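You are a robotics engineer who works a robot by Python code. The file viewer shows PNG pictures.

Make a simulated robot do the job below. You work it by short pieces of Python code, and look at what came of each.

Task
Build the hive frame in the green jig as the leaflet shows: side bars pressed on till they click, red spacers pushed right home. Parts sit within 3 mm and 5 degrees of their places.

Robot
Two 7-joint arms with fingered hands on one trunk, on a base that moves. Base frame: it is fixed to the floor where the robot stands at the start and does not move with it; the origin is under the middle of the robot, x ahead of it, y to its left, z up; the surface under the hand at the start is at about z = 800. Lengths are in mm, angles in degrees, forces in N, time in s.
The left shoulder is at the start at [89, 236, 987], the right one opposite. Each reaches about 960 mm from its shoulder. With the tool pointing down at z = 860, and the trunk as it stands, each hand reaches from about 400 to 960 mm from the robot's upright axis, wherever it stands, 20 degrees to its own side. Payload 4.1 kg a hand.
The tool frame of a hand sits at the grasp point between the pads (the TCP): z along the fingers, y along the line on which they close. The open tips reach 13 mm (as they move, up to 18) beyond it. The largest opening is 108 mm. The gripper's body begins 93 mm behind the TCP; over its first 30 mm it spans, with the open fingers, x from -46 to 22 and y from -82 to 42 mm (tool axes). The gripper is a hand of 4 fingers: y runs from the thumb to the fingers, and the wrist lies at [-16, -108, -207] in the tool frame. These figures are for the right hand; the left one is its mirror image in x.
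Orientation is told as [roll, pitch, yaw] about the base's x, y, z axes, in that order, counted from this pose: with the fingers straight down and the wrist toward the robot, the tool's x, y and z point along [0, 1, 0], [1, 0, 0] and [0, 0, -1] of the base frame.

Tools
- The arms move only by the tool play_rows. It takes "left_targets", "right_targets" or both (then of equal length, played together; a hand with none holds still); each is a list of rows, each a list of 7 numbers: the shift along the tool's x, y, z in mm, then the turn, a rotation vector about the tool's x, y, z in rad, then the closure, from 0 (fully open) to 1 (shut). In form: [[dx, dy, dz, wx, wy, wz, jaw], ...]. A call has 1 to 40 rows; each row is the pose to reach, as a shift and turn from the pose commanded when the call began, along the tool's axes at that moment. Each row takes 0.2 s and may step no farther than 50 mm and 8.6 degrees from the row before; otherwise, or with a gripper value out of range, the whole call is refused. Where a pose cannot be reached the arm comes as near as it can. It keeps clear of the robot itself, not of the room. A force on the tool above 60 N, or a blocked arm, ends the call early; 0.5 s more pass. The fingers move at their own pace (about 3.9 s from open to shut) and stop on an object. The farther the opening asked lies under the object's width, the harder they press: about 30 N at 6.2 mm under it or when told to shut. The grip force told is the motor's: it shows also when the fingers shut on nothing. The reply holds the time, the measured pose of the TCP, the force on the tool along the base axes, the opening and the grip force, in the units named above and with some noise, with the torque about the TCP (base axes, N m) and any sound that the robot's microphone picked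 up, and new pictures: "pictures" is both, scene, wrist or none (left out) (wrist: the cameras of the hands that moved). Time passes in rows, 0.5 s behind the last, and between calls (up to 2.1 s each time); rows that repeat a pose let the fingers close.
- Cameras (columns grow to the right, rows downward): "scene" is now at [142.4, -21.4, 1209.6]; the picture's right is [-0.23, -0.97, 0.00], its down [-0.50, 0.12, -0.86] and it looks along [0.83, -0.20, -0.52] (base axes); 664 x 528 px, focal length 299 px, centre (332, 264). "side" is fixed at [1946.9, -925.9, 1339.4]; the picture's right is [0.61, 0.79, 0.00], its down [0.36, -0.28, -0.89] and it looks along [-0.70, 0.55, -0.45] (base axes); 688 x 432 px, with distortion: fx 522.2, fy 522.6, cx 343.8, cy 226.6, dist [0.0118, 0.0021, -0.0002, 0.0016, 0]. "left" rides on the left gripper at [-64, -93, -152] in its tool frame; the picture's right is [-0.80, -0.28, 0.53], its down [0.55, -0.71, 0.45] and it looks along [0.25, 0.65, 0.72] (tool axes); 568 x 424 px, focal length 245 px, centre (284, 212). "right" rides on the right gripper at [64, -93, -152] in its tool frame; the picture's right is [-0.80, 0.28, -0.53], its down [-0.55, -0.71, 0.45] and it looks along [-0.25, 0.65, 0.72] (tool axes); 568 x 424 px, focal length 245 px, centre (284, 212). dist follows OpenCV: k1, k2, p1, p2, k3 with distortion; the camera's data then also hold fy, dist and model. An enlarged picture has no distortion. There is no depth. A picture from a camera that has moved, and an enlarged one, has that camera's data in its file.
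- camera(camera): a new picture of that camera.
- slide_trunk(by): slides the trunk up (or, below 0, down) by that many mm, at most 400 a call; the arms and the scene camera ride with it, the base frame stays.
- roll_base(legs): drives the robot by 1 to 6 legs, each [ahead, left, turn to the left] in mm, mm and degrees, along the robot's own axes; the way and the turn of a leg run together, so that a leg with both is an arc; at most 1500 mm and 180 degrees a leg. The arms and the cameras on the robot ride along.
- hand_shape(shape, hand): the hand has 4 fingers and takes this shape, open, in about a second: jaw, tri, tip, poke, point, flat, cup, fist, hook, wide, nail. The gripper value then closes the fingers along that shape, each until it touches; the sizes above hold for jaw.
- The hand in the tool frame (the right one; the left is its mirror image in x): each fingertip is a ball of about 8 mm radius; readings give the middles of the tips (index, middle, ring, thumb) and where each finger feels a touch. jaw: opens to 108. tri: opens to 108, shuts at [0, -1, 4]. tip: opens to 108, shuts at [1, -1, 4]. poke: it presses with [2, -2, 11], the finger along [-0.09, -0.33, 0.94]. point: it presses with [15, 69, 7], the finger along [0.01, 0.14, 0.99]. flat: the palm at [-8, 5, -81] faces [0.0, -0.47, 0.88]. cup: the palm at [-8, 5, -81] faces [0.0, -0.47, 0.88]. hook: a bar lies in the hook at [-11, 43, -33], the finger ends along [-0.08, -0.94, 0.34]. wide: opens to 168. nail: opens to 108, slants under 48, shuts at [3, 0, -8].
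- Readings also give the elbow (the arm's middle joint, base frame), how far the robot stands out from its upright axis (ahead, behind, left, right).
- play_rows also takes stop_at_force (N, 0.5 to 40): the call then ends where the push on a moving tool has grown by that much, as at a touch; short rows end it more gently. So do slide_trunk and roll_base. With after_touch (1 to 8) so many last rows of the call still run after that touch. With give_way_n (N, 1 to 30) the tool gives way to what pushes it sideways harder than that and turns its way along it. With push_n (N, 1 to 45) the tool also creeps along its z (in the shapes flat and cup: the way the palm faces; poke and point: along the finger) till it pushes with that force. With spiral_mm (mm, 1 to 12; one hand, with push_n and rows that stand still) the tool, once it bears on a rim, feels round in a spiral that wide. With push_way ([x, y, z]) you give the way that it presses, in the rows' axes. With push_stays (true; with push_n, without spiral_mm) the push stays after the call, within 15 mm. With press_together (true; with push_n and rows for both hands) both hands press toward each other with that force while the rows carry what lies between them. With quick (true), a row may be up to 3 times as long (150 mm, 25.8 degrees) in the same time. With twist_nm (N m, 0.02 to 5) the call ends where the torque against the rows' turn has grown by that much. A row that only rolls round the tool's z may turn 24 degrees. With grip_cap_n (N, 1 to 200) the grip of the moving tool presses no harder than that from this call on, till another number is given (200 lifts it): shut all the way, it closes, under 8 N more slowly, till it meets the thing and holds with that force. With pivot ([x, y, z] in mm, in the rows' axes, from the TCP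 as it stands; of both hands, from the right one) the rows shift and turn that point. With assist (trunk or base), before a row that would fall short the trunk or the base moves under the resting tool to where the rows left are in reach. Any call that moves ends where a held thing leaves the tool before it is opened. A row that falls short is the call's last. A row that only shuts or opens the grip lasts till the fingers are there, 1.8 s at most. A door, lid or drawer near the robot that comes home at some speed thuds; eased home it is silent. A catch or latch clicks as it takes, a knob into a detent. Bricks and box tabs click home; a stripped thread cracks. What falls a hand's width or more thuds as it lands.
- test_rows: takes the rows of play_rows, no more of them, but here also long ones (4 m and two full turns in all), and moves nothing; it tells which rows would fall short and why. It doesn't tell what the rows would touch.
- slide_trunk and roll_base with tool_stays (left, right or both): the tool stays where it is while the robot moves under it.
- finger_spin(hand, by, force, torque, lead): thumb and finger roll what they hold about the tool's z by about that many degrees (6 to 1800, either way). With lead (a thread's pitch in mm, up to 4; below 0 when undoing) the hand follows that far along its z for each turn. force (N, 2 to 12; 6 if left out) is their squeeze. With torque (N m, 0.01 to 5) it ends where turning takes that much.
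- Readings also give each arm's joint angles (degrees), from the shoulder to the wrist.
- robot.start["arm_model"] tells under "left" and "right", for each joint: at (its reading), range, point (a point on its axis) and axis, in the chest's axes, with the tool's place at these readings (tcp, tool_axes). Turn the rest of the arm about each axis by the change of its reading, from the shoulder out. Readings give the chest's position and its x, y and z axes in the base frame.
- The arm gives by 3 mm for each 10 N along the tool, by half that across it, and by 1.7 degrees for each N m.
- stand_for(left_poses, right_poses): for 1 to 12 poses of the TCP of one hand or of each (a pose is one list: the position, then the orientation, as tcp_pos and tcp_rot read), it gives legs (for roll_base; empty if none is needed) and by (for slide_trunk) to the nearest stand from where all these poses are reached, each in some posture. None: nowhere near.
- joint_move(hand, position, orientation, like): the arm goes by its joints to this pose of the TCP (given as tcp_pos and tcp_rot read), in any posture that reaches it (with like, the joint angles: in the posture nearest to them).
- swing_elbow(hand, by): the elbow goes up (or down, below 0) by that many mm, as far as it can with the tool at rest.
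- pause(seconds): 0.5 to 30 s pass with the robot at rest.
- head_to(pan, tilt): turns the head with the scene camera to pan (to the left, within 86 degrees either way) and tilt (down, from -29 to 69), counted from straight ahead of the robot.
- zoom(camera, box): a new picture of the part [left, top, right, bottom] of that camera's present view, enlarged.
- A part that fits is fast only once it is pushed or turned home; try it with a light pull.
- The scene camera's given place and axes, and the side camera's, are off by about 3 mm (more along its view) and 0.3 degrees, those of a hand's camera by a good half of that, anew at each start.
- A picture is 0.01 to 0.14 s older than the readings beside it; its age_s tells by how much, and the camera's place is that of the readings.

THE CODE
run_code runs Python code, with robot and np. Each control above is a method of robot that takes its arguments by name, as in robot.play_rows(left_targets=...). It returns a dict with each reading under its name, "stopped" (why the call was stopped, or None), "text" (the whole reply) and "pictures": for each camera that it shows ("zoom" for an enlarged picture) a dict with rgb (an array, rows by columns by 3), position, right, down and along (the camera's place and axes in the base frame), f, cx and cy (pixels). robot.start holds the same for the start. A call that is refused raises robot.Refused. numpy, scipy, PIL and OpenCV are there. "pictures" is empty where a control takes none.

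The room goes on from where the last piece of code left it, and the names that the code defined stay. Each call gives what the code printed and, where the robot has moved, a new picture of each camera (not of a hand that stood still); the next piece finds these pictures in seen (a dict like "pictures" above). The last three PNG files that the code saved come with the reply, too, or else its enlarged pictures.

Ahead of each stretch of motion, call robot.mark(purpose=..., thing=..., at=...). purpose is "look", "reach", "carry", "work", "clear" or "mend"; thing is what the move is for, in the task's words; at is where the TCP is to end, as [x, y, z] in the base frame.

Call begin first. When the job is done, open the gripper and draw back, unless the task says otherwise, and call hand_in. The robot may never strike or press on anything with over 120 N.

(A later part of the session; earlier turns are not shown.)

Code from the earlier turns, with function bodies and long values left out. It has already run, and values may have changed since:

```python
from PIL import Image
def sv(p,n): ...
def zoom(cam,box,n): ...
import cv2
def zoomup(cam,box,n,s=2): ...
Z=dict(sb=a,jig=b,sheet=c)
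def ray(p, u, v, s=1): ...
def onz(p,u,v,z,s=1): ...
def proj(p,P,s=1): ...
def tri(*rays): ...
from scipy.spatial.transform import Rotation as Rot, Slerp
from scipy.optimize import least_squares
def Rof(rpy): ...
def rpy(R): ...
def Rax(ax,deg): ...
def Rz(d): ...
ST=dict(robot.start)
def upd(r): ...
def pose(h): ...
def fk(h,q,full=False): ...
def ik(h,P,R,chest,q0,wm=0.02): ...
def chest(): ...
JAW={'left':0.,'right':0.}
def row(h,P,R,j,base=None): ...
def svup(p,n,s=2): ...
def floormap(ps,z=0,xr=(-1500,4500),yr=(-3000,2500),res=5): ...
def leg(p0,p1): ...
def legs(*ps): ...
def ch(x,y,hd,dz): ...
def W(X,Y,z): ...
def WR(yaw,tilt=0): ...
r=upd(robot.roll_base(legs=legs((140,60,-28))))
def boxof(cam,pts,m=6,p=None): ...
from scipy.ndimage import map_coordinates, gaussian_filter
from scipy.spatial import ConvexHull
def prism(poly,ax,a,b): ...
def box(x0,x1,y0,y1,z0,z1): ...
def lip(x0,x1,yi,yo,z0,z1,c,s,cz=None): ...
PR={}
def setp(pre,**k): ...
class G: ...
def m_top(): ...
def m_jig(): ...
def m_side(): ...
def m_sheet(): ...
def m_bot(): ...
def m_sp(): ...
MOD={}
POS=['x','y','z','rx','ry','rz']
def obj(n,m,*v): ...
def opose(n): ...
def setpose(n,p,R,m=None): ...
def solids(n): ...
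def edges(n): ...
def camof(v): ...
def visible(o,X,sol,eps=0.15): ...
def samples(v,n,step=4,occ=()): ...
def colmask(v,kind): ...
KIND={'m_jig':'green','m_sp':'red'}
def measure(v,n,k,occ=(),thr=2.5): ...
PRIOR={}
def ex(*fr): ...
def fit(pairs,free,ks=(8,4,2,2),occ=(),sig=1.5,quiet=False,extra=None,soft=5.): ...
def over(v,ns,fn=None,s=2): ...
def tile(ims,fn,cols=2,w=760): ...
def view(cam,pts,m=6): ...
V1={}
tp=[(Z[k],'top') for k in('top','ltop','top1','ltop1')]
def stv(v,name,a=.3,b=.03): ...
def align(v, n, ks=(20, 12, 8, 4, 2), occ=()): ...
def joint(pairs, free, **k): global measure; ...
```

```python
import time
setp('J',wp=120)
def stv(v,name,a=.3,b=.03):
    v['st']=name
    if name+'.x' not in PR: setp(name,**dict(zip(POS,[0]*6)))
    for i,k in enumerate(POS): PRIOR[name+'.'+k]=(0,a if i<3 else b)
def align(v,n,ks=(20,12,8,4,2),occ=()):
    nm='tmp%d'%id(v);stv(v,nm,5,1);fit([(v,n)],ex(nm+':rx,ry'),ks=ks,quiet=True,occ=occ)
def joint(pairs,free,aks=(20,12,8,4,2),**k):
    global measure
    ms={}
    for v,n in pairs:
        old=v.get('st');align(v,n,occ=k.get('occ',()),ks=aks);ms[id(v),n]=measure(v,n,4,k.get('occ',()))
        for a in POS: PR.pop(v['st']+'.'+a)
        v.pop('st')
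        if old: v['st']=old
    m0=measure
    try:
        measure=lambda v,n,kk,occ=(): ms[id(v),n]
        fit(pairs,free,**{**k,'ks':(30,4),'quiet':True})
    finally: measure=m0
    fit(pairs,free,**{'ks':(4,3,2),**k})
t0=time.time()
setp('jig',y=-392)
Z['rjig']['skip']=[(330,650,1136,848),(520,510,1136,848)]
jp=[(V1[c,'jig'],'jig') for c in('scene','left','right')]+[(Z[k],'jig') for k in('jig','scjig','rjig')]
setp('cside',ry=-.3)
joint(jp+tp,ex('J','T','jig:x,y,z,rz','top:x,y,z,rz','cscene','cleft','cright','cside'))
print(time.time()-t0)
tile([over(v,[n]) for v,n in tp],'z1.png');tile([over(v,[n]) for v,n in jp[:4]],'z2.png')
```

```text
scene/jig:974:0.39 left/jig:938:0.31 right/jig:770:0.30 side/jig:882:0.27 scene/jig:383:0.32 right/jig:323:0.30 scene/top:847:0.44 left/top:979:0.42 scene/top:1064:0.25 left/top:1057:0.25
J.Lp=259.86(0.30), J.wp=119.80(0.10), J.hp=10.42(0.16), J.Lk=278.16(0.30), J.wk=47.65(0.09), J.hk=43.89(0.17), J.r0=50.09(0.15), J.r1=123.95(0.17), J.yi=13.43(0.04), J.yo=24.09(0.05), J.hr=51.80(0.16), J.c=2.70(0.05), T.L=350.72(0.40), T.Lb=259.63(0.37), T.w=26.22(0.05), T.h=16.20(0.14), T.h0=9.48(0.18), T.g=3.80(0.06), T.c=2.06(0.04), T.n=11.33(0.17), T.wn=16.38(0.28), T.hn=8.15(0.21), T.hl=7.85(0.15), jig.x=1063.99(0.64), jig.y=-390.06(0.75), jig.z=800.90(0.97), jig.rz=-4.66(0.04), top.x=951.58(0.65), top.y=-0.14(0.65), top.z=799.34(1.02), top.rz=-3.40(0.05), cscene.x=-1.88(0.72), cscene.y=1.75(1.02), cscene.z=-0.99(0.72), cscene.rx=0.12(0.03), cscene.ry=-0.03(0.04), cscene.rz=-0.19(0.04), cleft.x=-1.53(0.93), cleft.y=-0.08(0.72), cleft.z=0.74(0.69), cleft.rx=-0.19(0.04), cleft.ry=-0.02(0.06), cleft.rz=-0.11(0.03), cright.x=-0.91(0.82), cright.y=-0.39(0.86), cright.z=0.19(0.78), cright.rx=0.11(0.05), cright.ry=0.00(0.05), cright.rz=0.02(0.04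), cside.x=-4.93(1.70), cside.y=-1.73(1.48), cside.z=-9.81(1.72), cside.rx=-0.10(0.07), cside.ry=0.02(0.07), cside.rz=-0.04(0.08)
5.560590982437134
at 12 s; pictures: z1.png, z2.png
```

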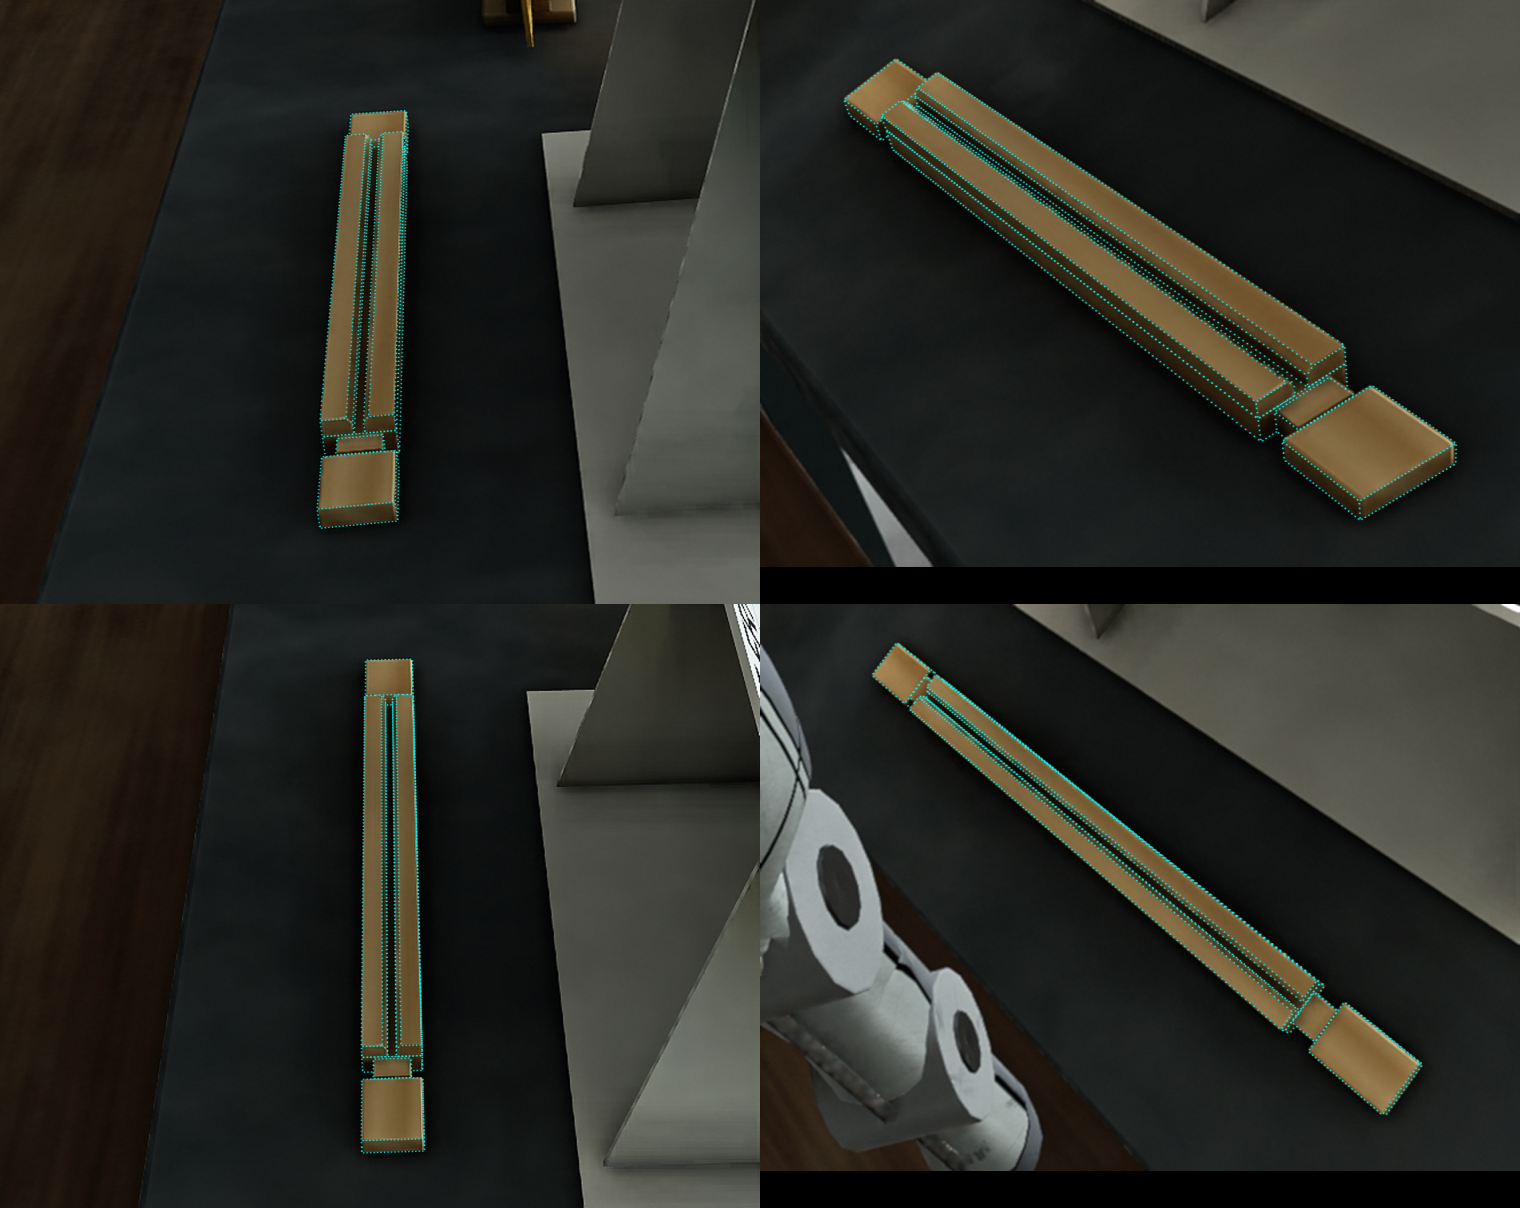

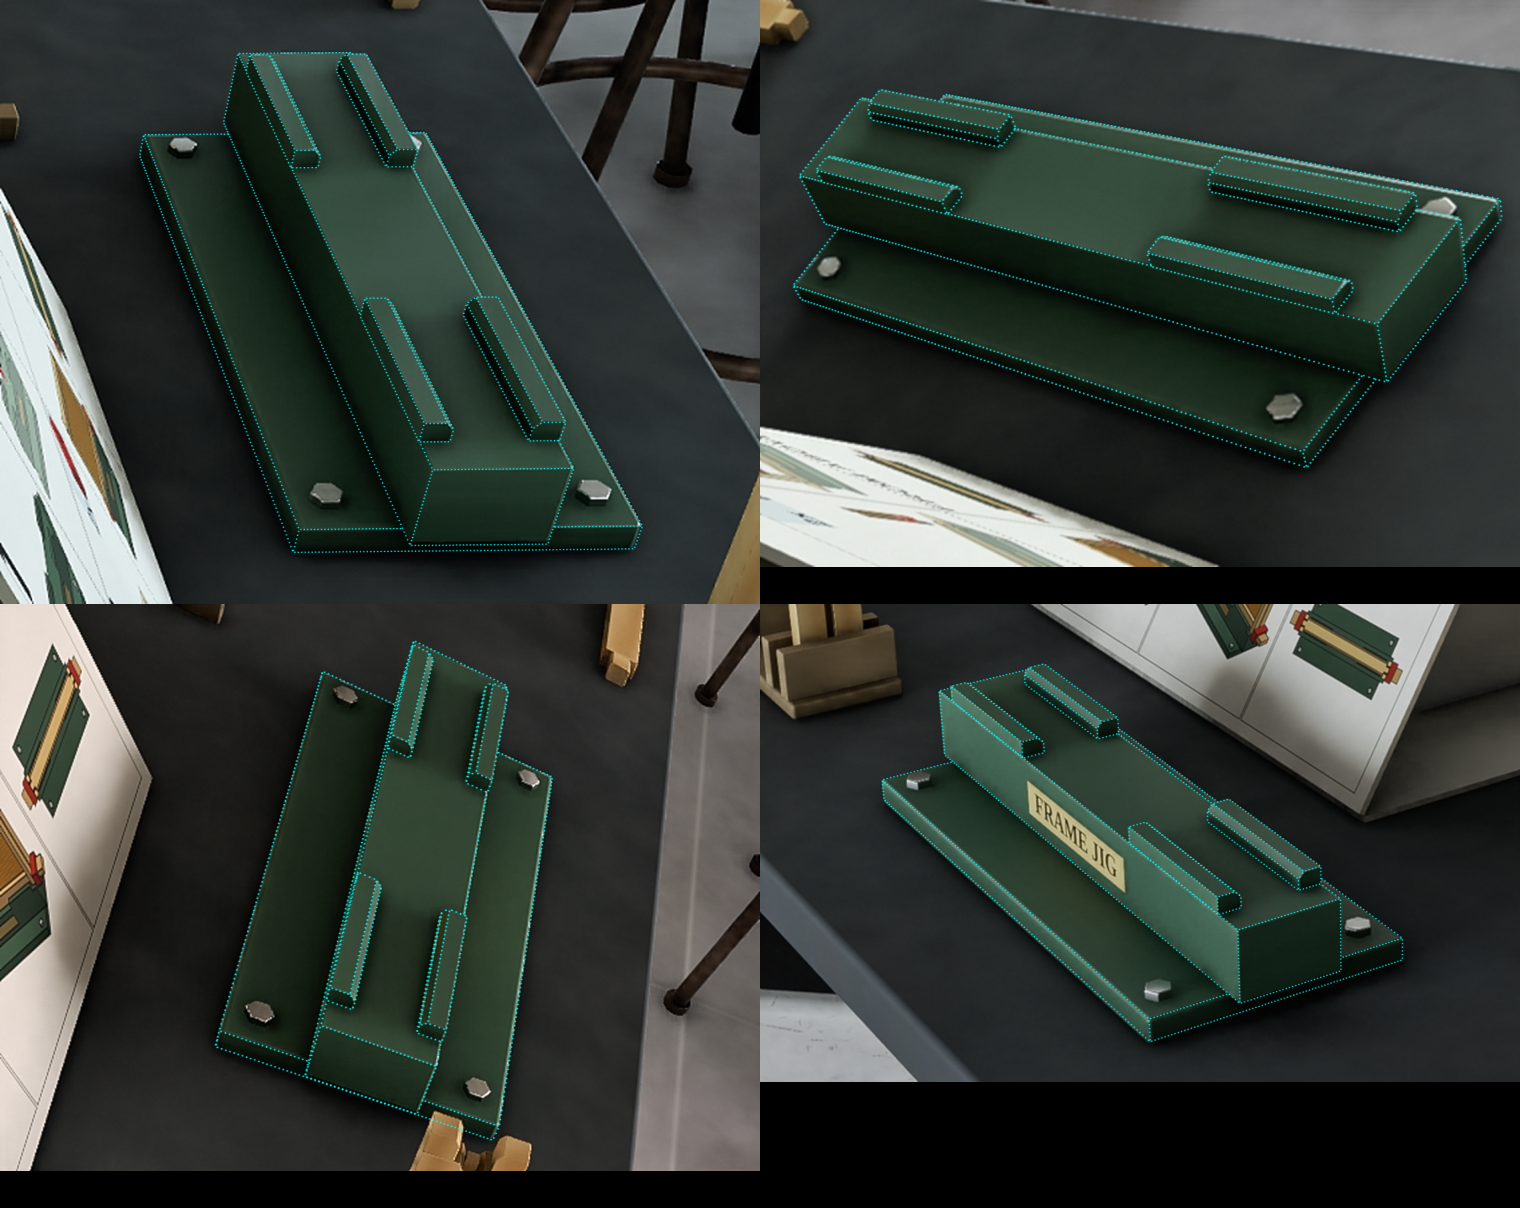

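```python
from scipy.ndimage import gaussian_filter1d
def mkrows(h,wps,v=44,w=7.5,blend=35,acc=14,nmin=1,n=None,base=None):
    p0,r0=base or pose(h)
    Ps=[p0]+[np.array(a[0],float) for a in wps];Rs=[r0]+[a[1] for a in wps];Js=[JAW[h]]+[a[2] for a in wps]
    L=[max(np.linalg.norm(Ps[i+1]-Ps[i]),np.degrees(Rot.from_matrix(Rs[i].T@Rs[i+1]).magnitude())*v/w,1e-3) for i in range(len(wps))]
    s=np.r_[0,np.cumsum(L)];N=600;u=np.linspace(0,s[-1],N)
    P=np.stack([np.interp(u,s,np.array(Ps)[:,i]) for i in range(3)],1)
    Q=Slerp(s,Rot.from_matrix(np.array(Rs)))(np.clip(u,0,s[-1])).as_quat()
    for i in range(1,N):
        if Q[i]@Q[i-1]<0: Q[i]*=-1
    A=np.c_[P,Q]
    if len(wps)>1 and blend>0:
        pad=np.r_[2*A[0]-A[:0:-1],A,2*A[-1]-A[-2::-1]];A=gaussian_filter1d(pad,min(blend/2/(s[-1]/N),N/5),axis=0)[N-1:2*N-1]
    k=n or nmin
    while True:
        i=np.arange(k);st=np.minimum(np.minimum((i+.7)*acc,(k-i-.5)*acc),v)
        if n or st.sum()>=s[-1]: break
        k+=1
    c=np.cumsum(st)/st.sum()*s[-1];rows=[]
    for x in c:
        a=np.array([np.interp(x,u,A[:,i]) for i in range(7)])
        rows.append([float(t) for t in row(h,a[:3],Rot.from_quat(a[3:]).as_matrix(),np.interp(x,s,Js),(p0,r0))])
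    return rows
def brief(r,hs):
    sk=('joint','elbow','shape','chest','trunk','stands','head pan','robot x')
    o=[l for l in r['text'].split('\n') if not any(k in l.split(':')[0] for k in sk) and not any(l.startswith(x+'_') for x in('left','right') if x not in hs)]
    print(' | '.join(o), '| stopped:',r['stopped'])
def play(h,rows,**k):
    r=upd(robot.play_rows(**{h+'_targets':rows},**k));JAW[h]=rows[-1][6];brief(r,[h]);return r
def go(h,wps,test=True,opt={},**k):
    rows=mkrows(h,wps,**k)
    if test:
        t=robot.test_rows(**{h+'_targets':rows})['text']
        if 'would fall short' in t: print(t);raise RuntimeError('short')
    return play(h,rows,**opt)
Rg=Rof([0,0,-93.4])
wp=[([925,22,1040],Rof([0,0,-80]),.45),([951.6,0,915],Rg,.55),([951.6,0,850],Rg,.55)]
print(robot.test_rows(left_targets=mkrows('left',wp))['text'])
r=go('left',wp)
v1=view('left',edges('top').reshape(-1,3));v2=view('scene','top')
tile([over(v1,['top']),over(v2,['top'])],'z1.png')
```

```text
every row is in reach
left fingertips at the last pose, as now bent (base frame): [[937.0, -59.0, 848.0], [956.0, -61.0, 848.0], [974.0, -62.0, 852.0], [960.0, 62.0, 849.0]]
t: 15.8 | left_tcp_pos: [949.5, 2.8, 850.5] | left_tcp_rot: [0.0, -0.2, -93.4] | left_force: [-0.1, -0.1, -0.4] | left_moment: [0.0, -0.01, 0.02] | left_grip_width: 46.6 | left_grip_force: 0.1 | left_fingertips: [[-8.1, 30.3, 5.7], [9.8, 31.8, 3.5], [27.1, 32.9, -0.2], [3.2, -31.6, 2.8]] | stopped: None
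at 16 s; pictures: scene, left, side, z1.png
```

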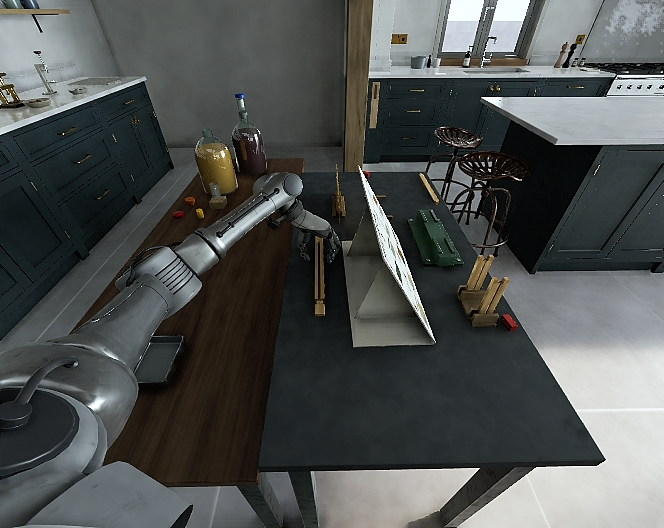

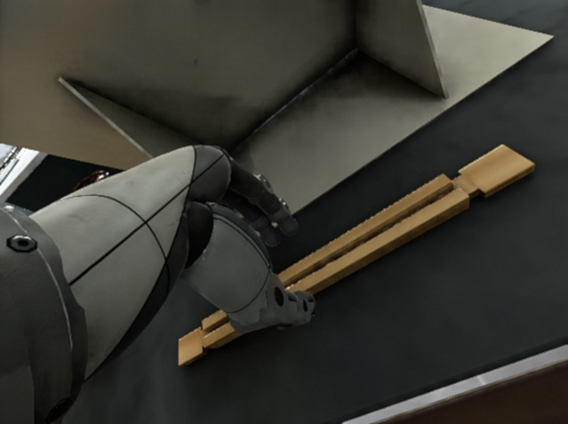

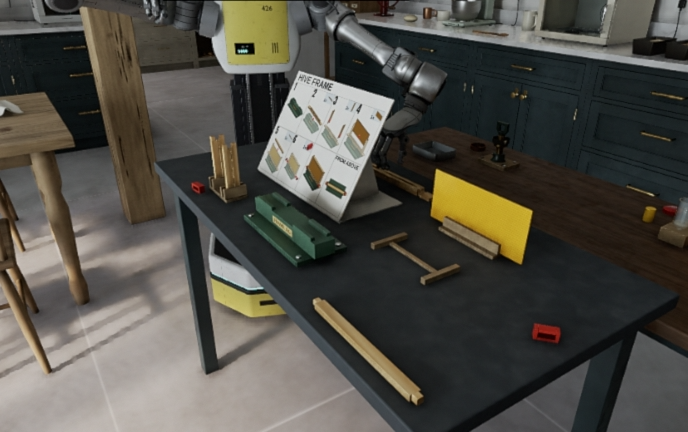

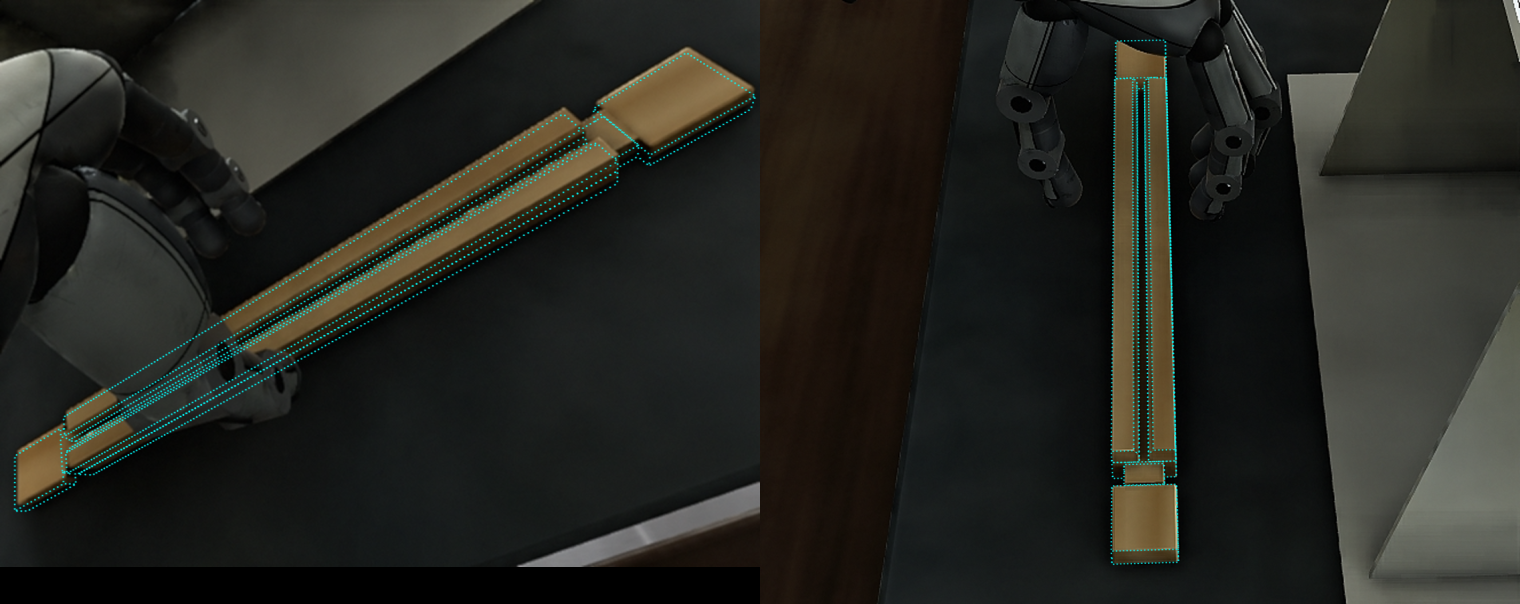

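```python
tp.append((v1,'top'))
PRIOR['jig.z']=(800,.5);PRIOR['top.z']=(800,.5)
joint(jp+tp,ex('J','T','jig:x,y,z,rz','top:x,y,z,rz','cscene','cleft','cright','cside'))
tile([over(v1,['top'])],'z1.png',cols=1,w=1136)
print(v1['position'], pose('left')[0]+pose('left')[1]@[-64,-93,-152])
```

```text
scene/jig:966:0.39 left/jig:942:0.33 right/jig:761:0.27 side/jig:883:0.28 scene/jig:381:0.44 right/jig:327:0.33 scene/top:847:0.43 left/top:981:0.34 scene/top:1059:0.25 left/top:1060:0.25 left/top:828:0.29
J.Lp=259.41(0.28), J.wp=119.65(0.10), J.hp=10.43(0.16), J.Lk=277.72(0.28), J.wk=47.60(0.09), J.hk=43.93(0.16), J.r0=49.99(0.15), J.r1=123.72(0.16), J.yi=13.42(0.04), J.yo=24.07(0.05), J.hr=51.85(0.16), J.c=2.70(0.05), T.L=349.24(0.30), T.Lb=258.43(0.29), T.w=26.17(0.05), T.h=16.18(0.12), T.h0=9.42(0.16), T.g=3.76(0.06), T.c=2.06(0.04), T.n=11.31(0.14), T.wn=16.26(0.21), T.hn=9.04(0.17), T.hl=7.92(0.14), jig.x=1062.06(0.36), jig.y=-389.91(0.36), jig.z=800.15(0.36), jig.rz=-4.60(0.03), top.x=948.76(0.21), top.y=-0.13(0.23), top.z=799.75(0.38), top.rz=-3.37(0.03), cscene.x=-0.41(0.41), cscene.y=1.97(0.54), cscene.z=-2.06(0.34), cscene.rx=0.06(0.03), cscene.ry=-0.11(0.03), cscene.rz=-0.12(0.02), cleft.x=-0.63(0.40), cleft.y=0.57(0.28), cleft.z=0.24(0.31), cleft.rx=-0.23(0.03), cleft.ry=0.04(0.05), cleft.rz=-0.13(0.02), cright.x=-1.14(0.60), cright.y=0.77(0.63), cright.z=0.95(0.42), cright.rx=0.10(0.05), cright.ry=-0.02(0.05), cright.rz=-0.04(0.03), cside.x=-5.73(1.43), cside.y=-2.70(1.38), cside.z=-7.65(1.53), cside.rx=-0.14(0.07), cside.ry=0.01(0.07), cside.rz=-0.05(0.07)
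[ 890.7   98.3 1002.6] [ 891.2  100.  1002.2]
at 16 s; pictures: z1.png
```

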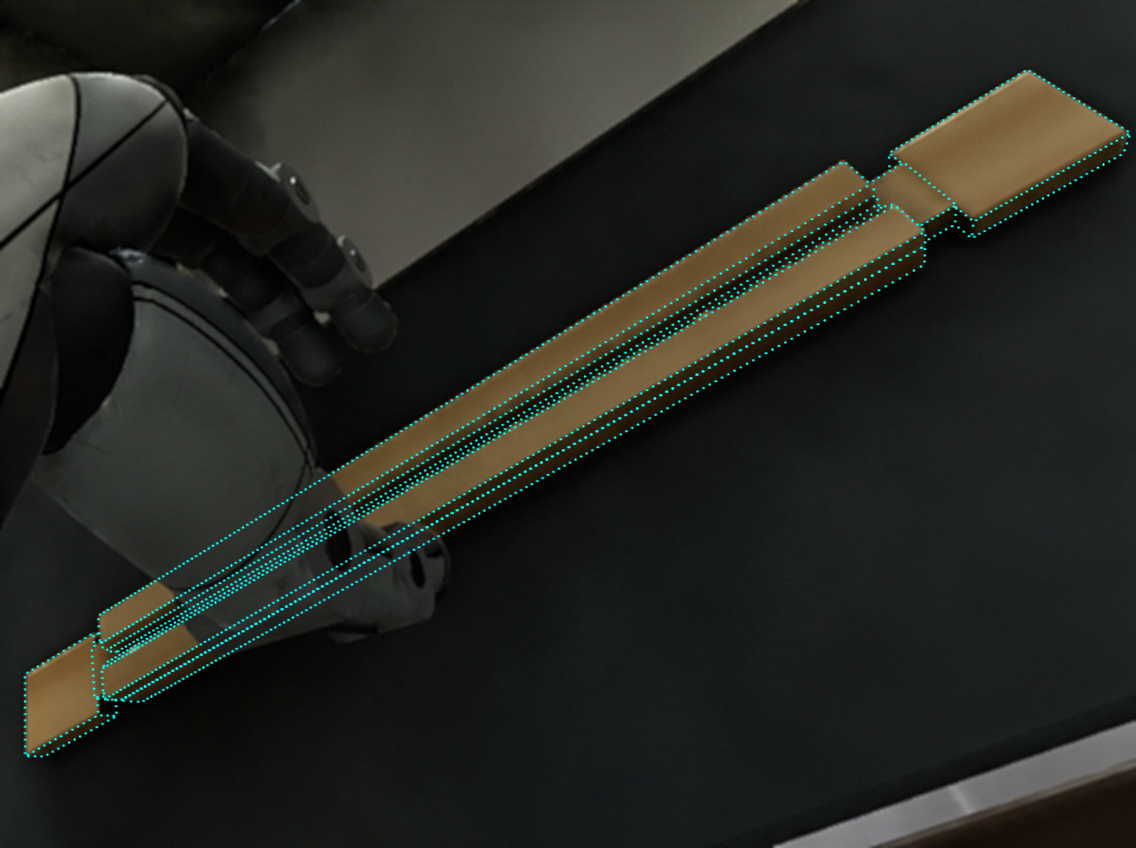

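```python
r=go('left',[([948.8,-0.1,814.6],Rg,.63)],acc=7,v=14)
def grip(h,cap=20,j=1,n=2,**k): return play(h,[[0,0,0,0,0,0,j]]*n,grip_cap_n=cap,**k)
r=grip('left',20)
def hz(h,m=45,off=(0,0,0)):
    p,R=pose(h);return np.array([p+R@np.array(off)+m*np.array(d) for d in [(1,0,0),(-1,0,0),(0,1,0),(0,-1,0),(0,0,1),(0,0,-1)]])
v1=view('left','top');v2=view('scene',hz('left'))
tile([over(v1,['top']),over(v2,['top'])],'z1.png')
```

```text
t: 17.1 | left_tcp_pos: [948.6, -1.4, 815.1] | left_tcp_rot: [0.0, 0.3, -93.4] | left_force: [0.8, -0.7, -0.2] | left_moment: [0.04, 0.0, -0.01] | left_grip_width: 40.7 | left_grip_force: 0.0 | left_fingertips: [[-7.6, 26.4, 3.1], [10.9, 27.8, 4.4], [26.8, 27.9, 0.6], [1.9, -26.6, 2.8]] | stopped: None
t: 19.2 | left_tcp_pos: [948.8, -1.0, 815.2] | left_tcp_rot: [0.0, 0.3, -93.4] | left_force: [0.6, 0.8, 0.7] | left_mean force: [-0.03, 0.02, 0.17] | left_moment: [-0.01, 0.01, 0.04] | left_grip_width: 19.1 | left_grip_force: 20.0 | left_fingertips: [[-9.6, 15.8, 3.7], [9.3, 16.1, 4.3], [26.1, 15.7, -0.1], [0.8, -20.2, 3.9]] | left_touch: [[-7.9, 11.2, 4.4], [9.0, 11.1, 3.6], [26.6, 10.1, -1.0], [0.7, -14.8, 3.0]] | stopped: None
at 19 s; pictures: scene, left, side, z1.png
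```

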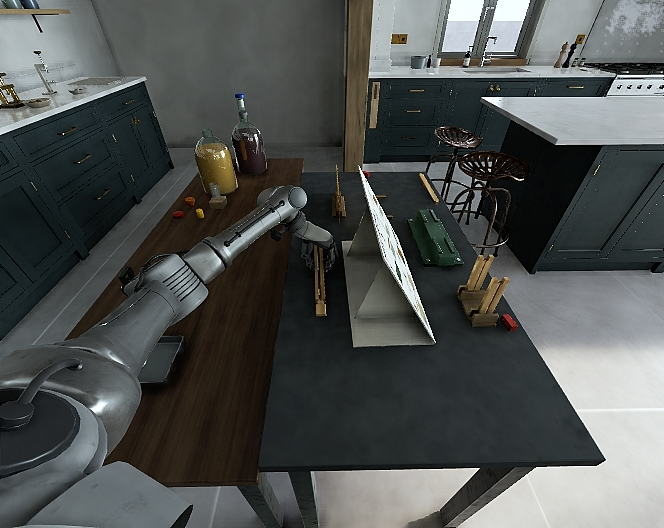

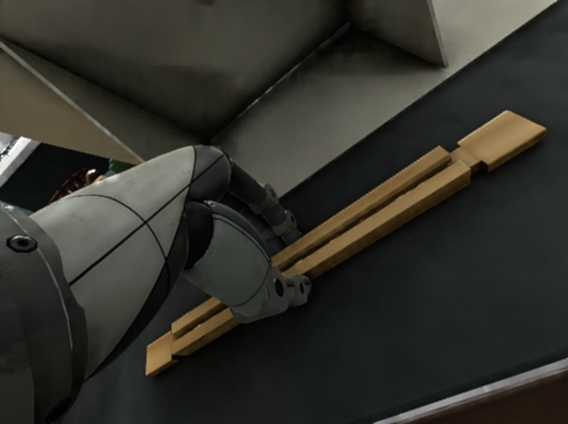

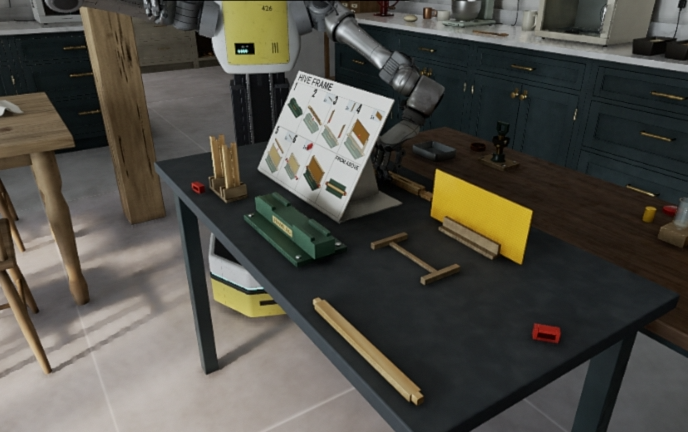

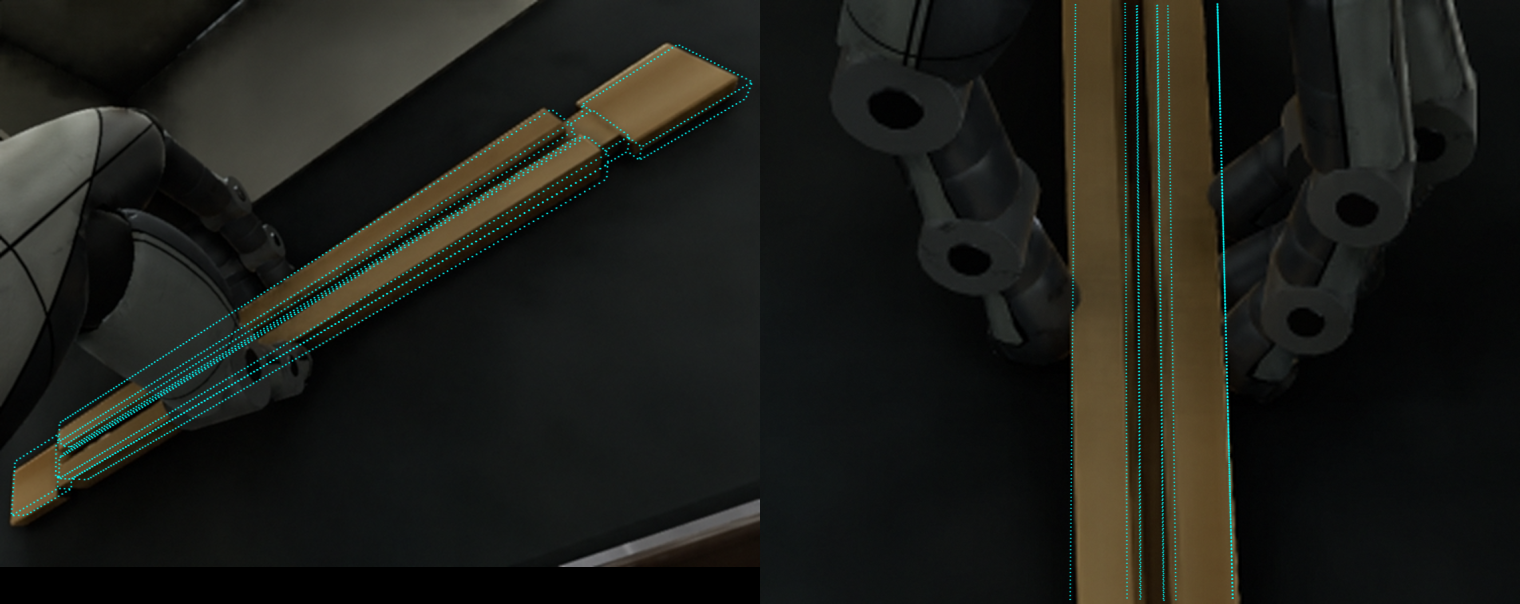

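```python
robot.mark(purpose='carry',thing='top bar',at=[1062,-390,859])
def rel(x,y,z):
    a=ST['robot x, y, heading'];return np.array([a[0],a[1],z])+Rz(a[2])@[x,y,0]
hd=ST['robot x, y, heading'][2]
wp=[([948,5,880],Rg,1),([850,50,1085],Rof([0,0,-88]),1),(rel(520,170,1135),Rof([0,0,hd-8]),1)]
r=go('left',wp);print(ST['left_joint angles'],ST['left_elbow'],ST['stands out'])
assert r['stopped'] is None
r=upd(robot.head_to(pan=45,tilt=25))
r=upd(robot.roll_base(legs=legs((-100,200,0),(-450,750,140))));print(r['text'])
Z['d1']=r['pictures']['scene'];svup(Z['d1'],'z1.png')
```

```text
t: 23.1 | left_tcp_pos: [680.8, -31.1, 1135.8] | left_tcp_rot: [0.0, 0.0, -35.9] | left_force: [0.2, -0.1, -0.5] | left_moment: [0.0, -0.01, 0.01] | left_grip_width: 19.0 | left_grip_force: 19.3 | left_fingertips: [[-9.6, 15.8, 3.7], [9.3, 16.1, 4.3], [26.1, 15.7, -0.1], [0.8, -20.2, 3.9]] | left_touch: [[-8.9, 10.9, 4.7], [9.1, 11.3, 4.1], [26.6, 10.2, -0.1], [1.1, -15.3, 2.5]] | stopped: None
[69.7, 63.9, -36.5, 142.3, 73.5, -101.6, 77.6] [694.6, 346.2, 1198.1] [588.0, 289.0, 588.0, 621.0]
t: 32.7
left_tcp_pos: [-950.0, 977.6, 1135.4]
left_tcp_rot: [-0.1, 0.1, 130.4]
left_force: [0.0, -0.1, 0.3]
left_moment: [-0.04, -0.02, 0.01]
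left_grip_width: 18.3
left_grip_force: 19.9
left_shape: jaw
left_fingertips: [[-9.6, 15.8, 3.7], [10.1, 15.7, 4.3], [26.1, 15.7, -0.1], [0.9, -20.7, 2.9]]
left_touch: [[-8.9, 10.5, 4.3], [9.9, 10.0, 5.1], [26.9, 10.5, 0.2], [1.6, -15.1, 2.8]]
left_joint angles: [69.6, 63.9, -36.5, 142.3, 73.5, -101.6, 77.5]
left_elbow: [-1053.1, 615.4, 1200.0]
right_tcp_pos: [-663.4, 1279.6, 1222.5]
right_tcp_rot: [-0.1, 0.1, 138.7]
right_force: [0.0, 0.9, 0.4]
right_moment: [-0.01, -0.03, -0.04]
right_grip_width: 107.6
right_grip_force: 0.2
right_shape: jaw
right_fingertips: [[8.3, 61.7, 3.9], [-9.9, 62.2, 4.5], [-28.3, 61.5, -0.3], [-7.2, -61.6, 2.2]]
right_joint angles: [79.3, 75.3, -30.4, 114.4, -95.9, 103.5, -126.1]
right_elbow: [-318.4, 1371.6, 1274.4]
trunk travel left (down, up): [-683.0, 257.0]
robot x, y, heading: [-448.9, 763.2, 138.2]
stands out: [588.0, 289.0, 588.0, 621.0]
chest position: [-449.1, 765.7, 1176.5]
chest axes: [[-0.7491, 0.6624, -0.0036], [-0.6624, -0.7491, 0.0003], [-0.0025, 0.0026, 1.0]]
head pan, tilt: [44.9, 25.0]
cut short: leg 2
at 33 s; pictures: scene, right, left, side, z1.png
```

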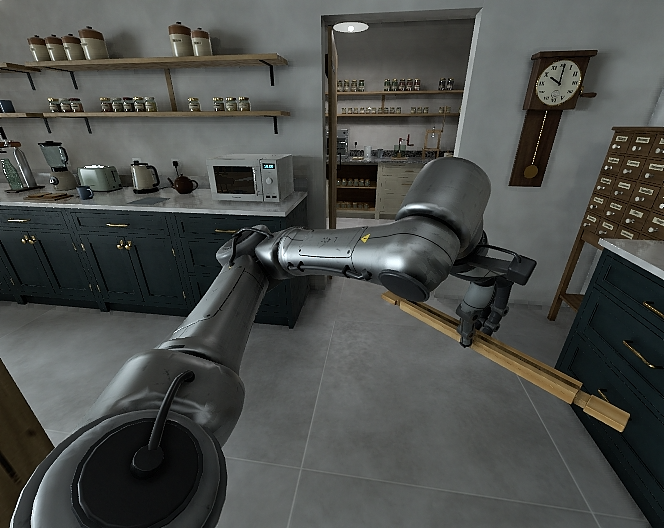

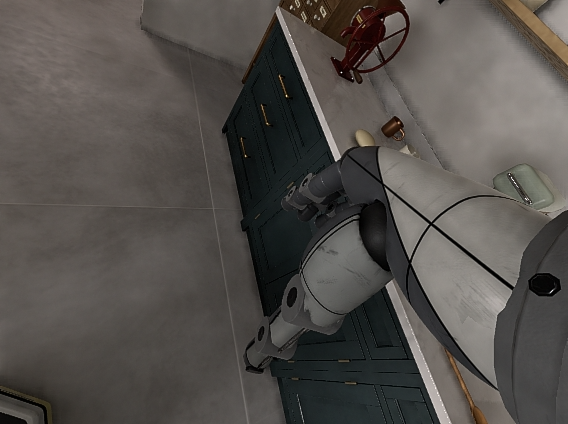

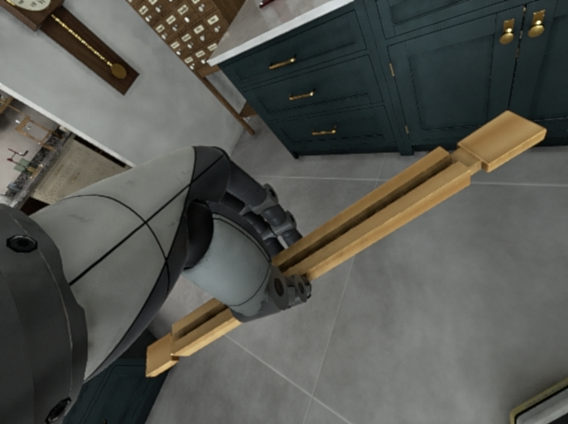

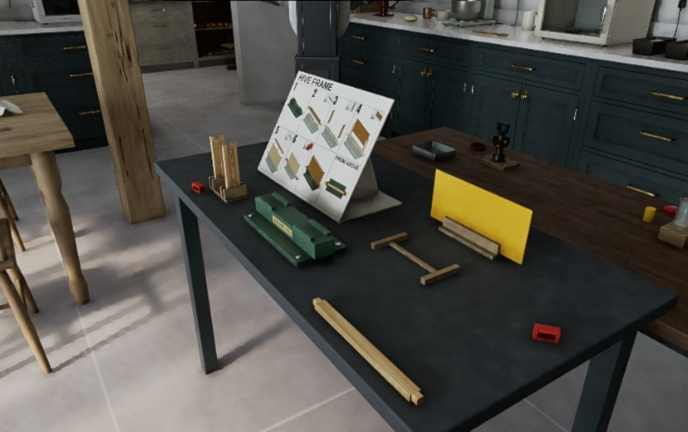

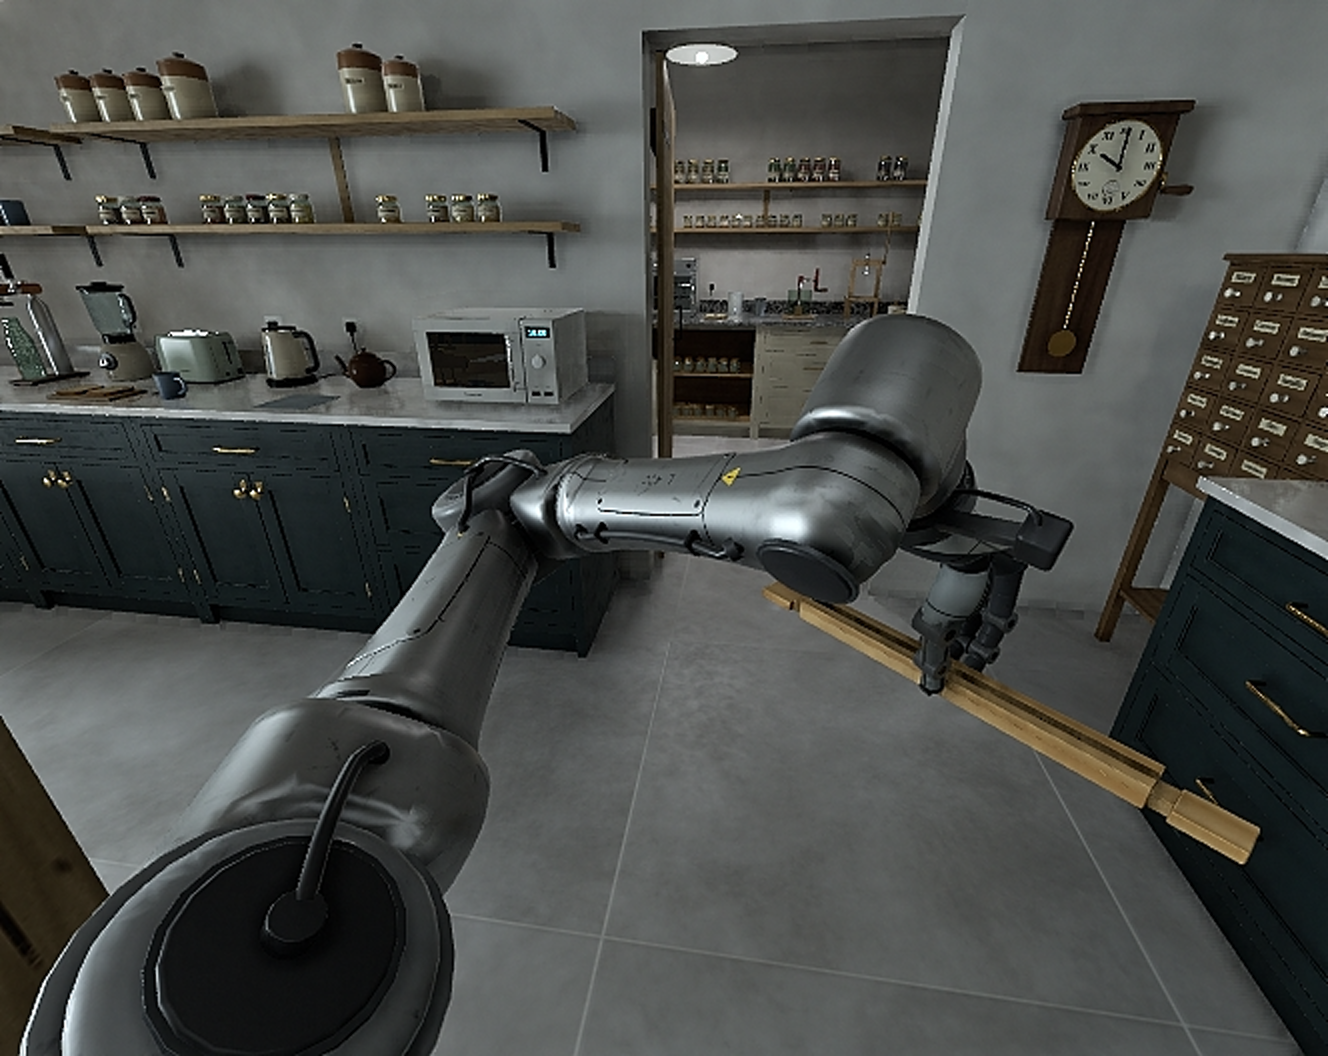

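```python
print({k:v for k,v in r.items() if k in('stopped','cut short')})
print('pillar',[onz(camof({**Z['gap'],'cam':'side'}),*uv,0,2) for uv in [(508,258),(626,232),(480,212)]])
print('counter',onz(Z['d1'],585,656,0,2),onz(Z['d1'],210,622,0,2),onz(Z['d1'],570,428,900,2),'micro',onz(Z['d1'],557,403,900,2),'north counter end',onz(Z['d1'],1200,480,900,2))
r=upd(robot.head_to(pan=8,tilt=25))
r=upd(robot.roll_base(legs=legs((-1150,900,185),(-1770,620,255))));print(r['text'][-420:],r['stopped'])
Z['d2']=r['pictures']['scene'];svup(Z['d2'],'z1.png')
```

```text
{'stopped': None, 'cut short': 'leg 2'}
pillar [array([-898.3, -255.6,    0. ]), array([-874.9,  -65.6,    0. ]), array([-1106.9,  -236. ,     0. ])]
counter [-2426.7   373.8     0. ] [-2566.3 -1239.1    -0. ] [-2411.    382.1   900. ] micro [-2741.7   266.2   900. ] north counter end [-2028.8  2015.3   900. ]
ght_joint angles: [79.3, 75.3, -30.4, 114.4, -95.9, 103.5, -126.1]
right_elbow: [-2368.6, 441.8, 1271.3]
trunk travel left (down, up): [-683.0, 257.0]
robot x, y, heading: [-1769.6, 620.5, -103.5]
stands out: [588.0, 289.0, 588.0, 621.0]
chest position: [-1772.0, 614.5, 1176.0]
chest axes: [[-0.2318, -0.9728, -0.0036], [0.9728, -0.2318, 0.0003], [-0.0011, -0.0034, 1.0]]
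head pan, tilt: [8.0, 25.0]
cut short: leg 1, 2 None
at 44 s; pictures: scene, right, left, side, z1.png
```

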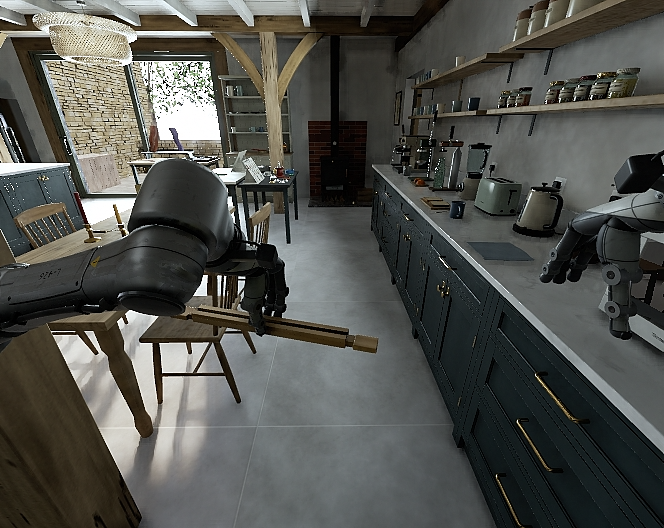

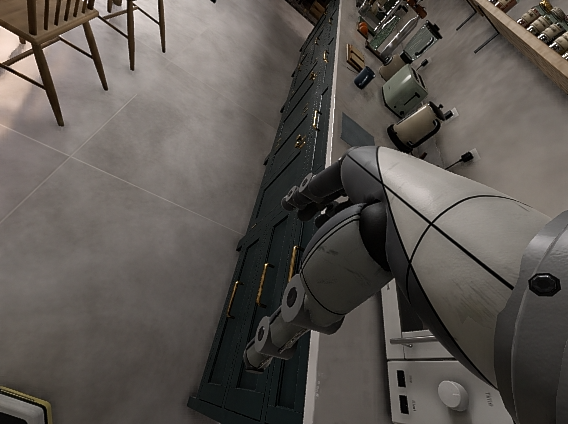

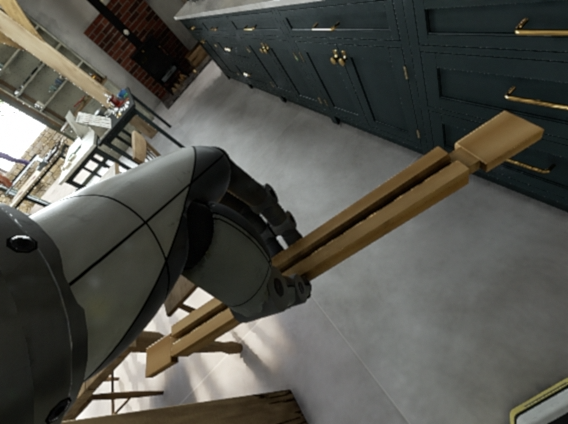

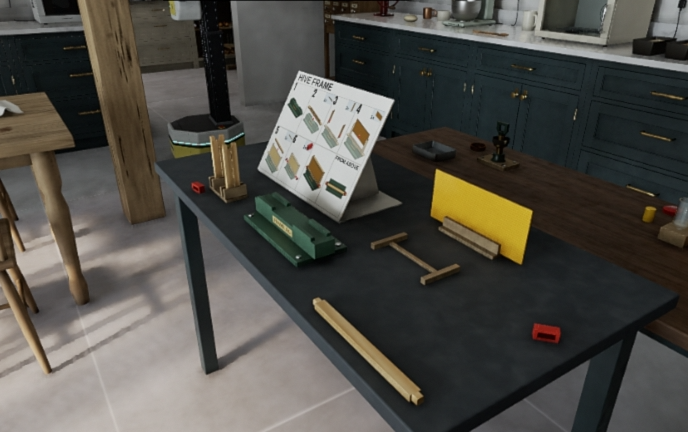

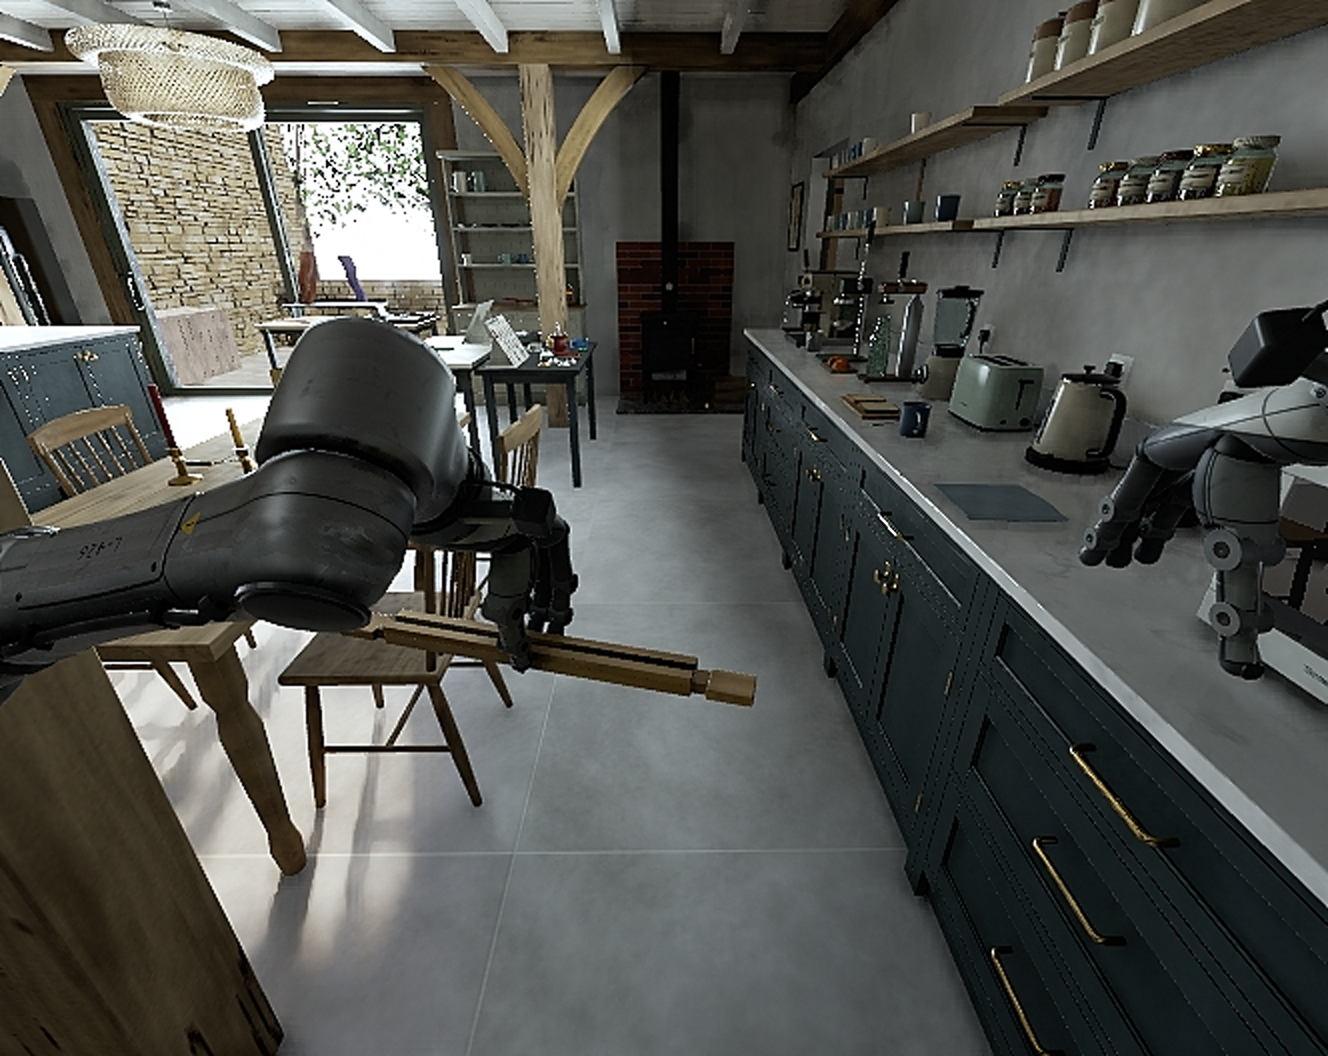

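```python
c=camof({**Z['d2'],'cam':'scene'})
for n,uv in dict(pil=(283,1040),ch1=(478,805),ch1b=(509,707),c1=(918,893),c2=(832,676),c3=(788,568),c4=(745,462),dt=(578,487),dt2=(593,438),pil2=(560,427)).items(): print(n,onz(c,*uv,0,2))
cr=seen['right']
for uv in [(61,125),(106,92),(132,70),(164,52)]: print('chair foot',onz(cr,*uv,0))
print('soda',onz(c,865,380,900,2),'coffee',onz(c,782,330,900,2),onz(c,815,350,900,2),'dark table corner',onz(c,577,371,760,2),onz(c,476,370,760,2))
zoomup('left',[0,60,200,260],'z1.png');
```

```text
pil [-1101.9  -230.7     0. ]
ch1 [-1381.9  -757.2     0. ]
ch1b [-1412.6 -1151.3     0. ]
c1 [-2491.7  -401.1     0. ]
c2 [-2563.6 -1208.8     0. ]
c3 [-2629.7 -2018.1     0. ]
c4 [-2760.6 -3601.9     0. ]
dt [-1568.9 -3207.6     0. ]
dt2 [-1649.7 -4310.1     0. ]
pil2 [-1359.1 -4668.6     0. ]
chair foot [-1378.   -766.5     0. ]
chair foot [-1422.2 -1144.6     0. ]
chair foot [-1444.1 -1459.8     0. ]
chair foot [-1520.5 -1858.3     0. ]
soda [-2891.  -2033.4   900. ] coffee [-2995.9 -3738.7   900. ] [-2940.6 -2858.5   900. ] dark table corner [-1612.2 -3116.9   760. ] [-1018.1 -3202.2   760. ]
at 44 s; pictures: z1.png
```

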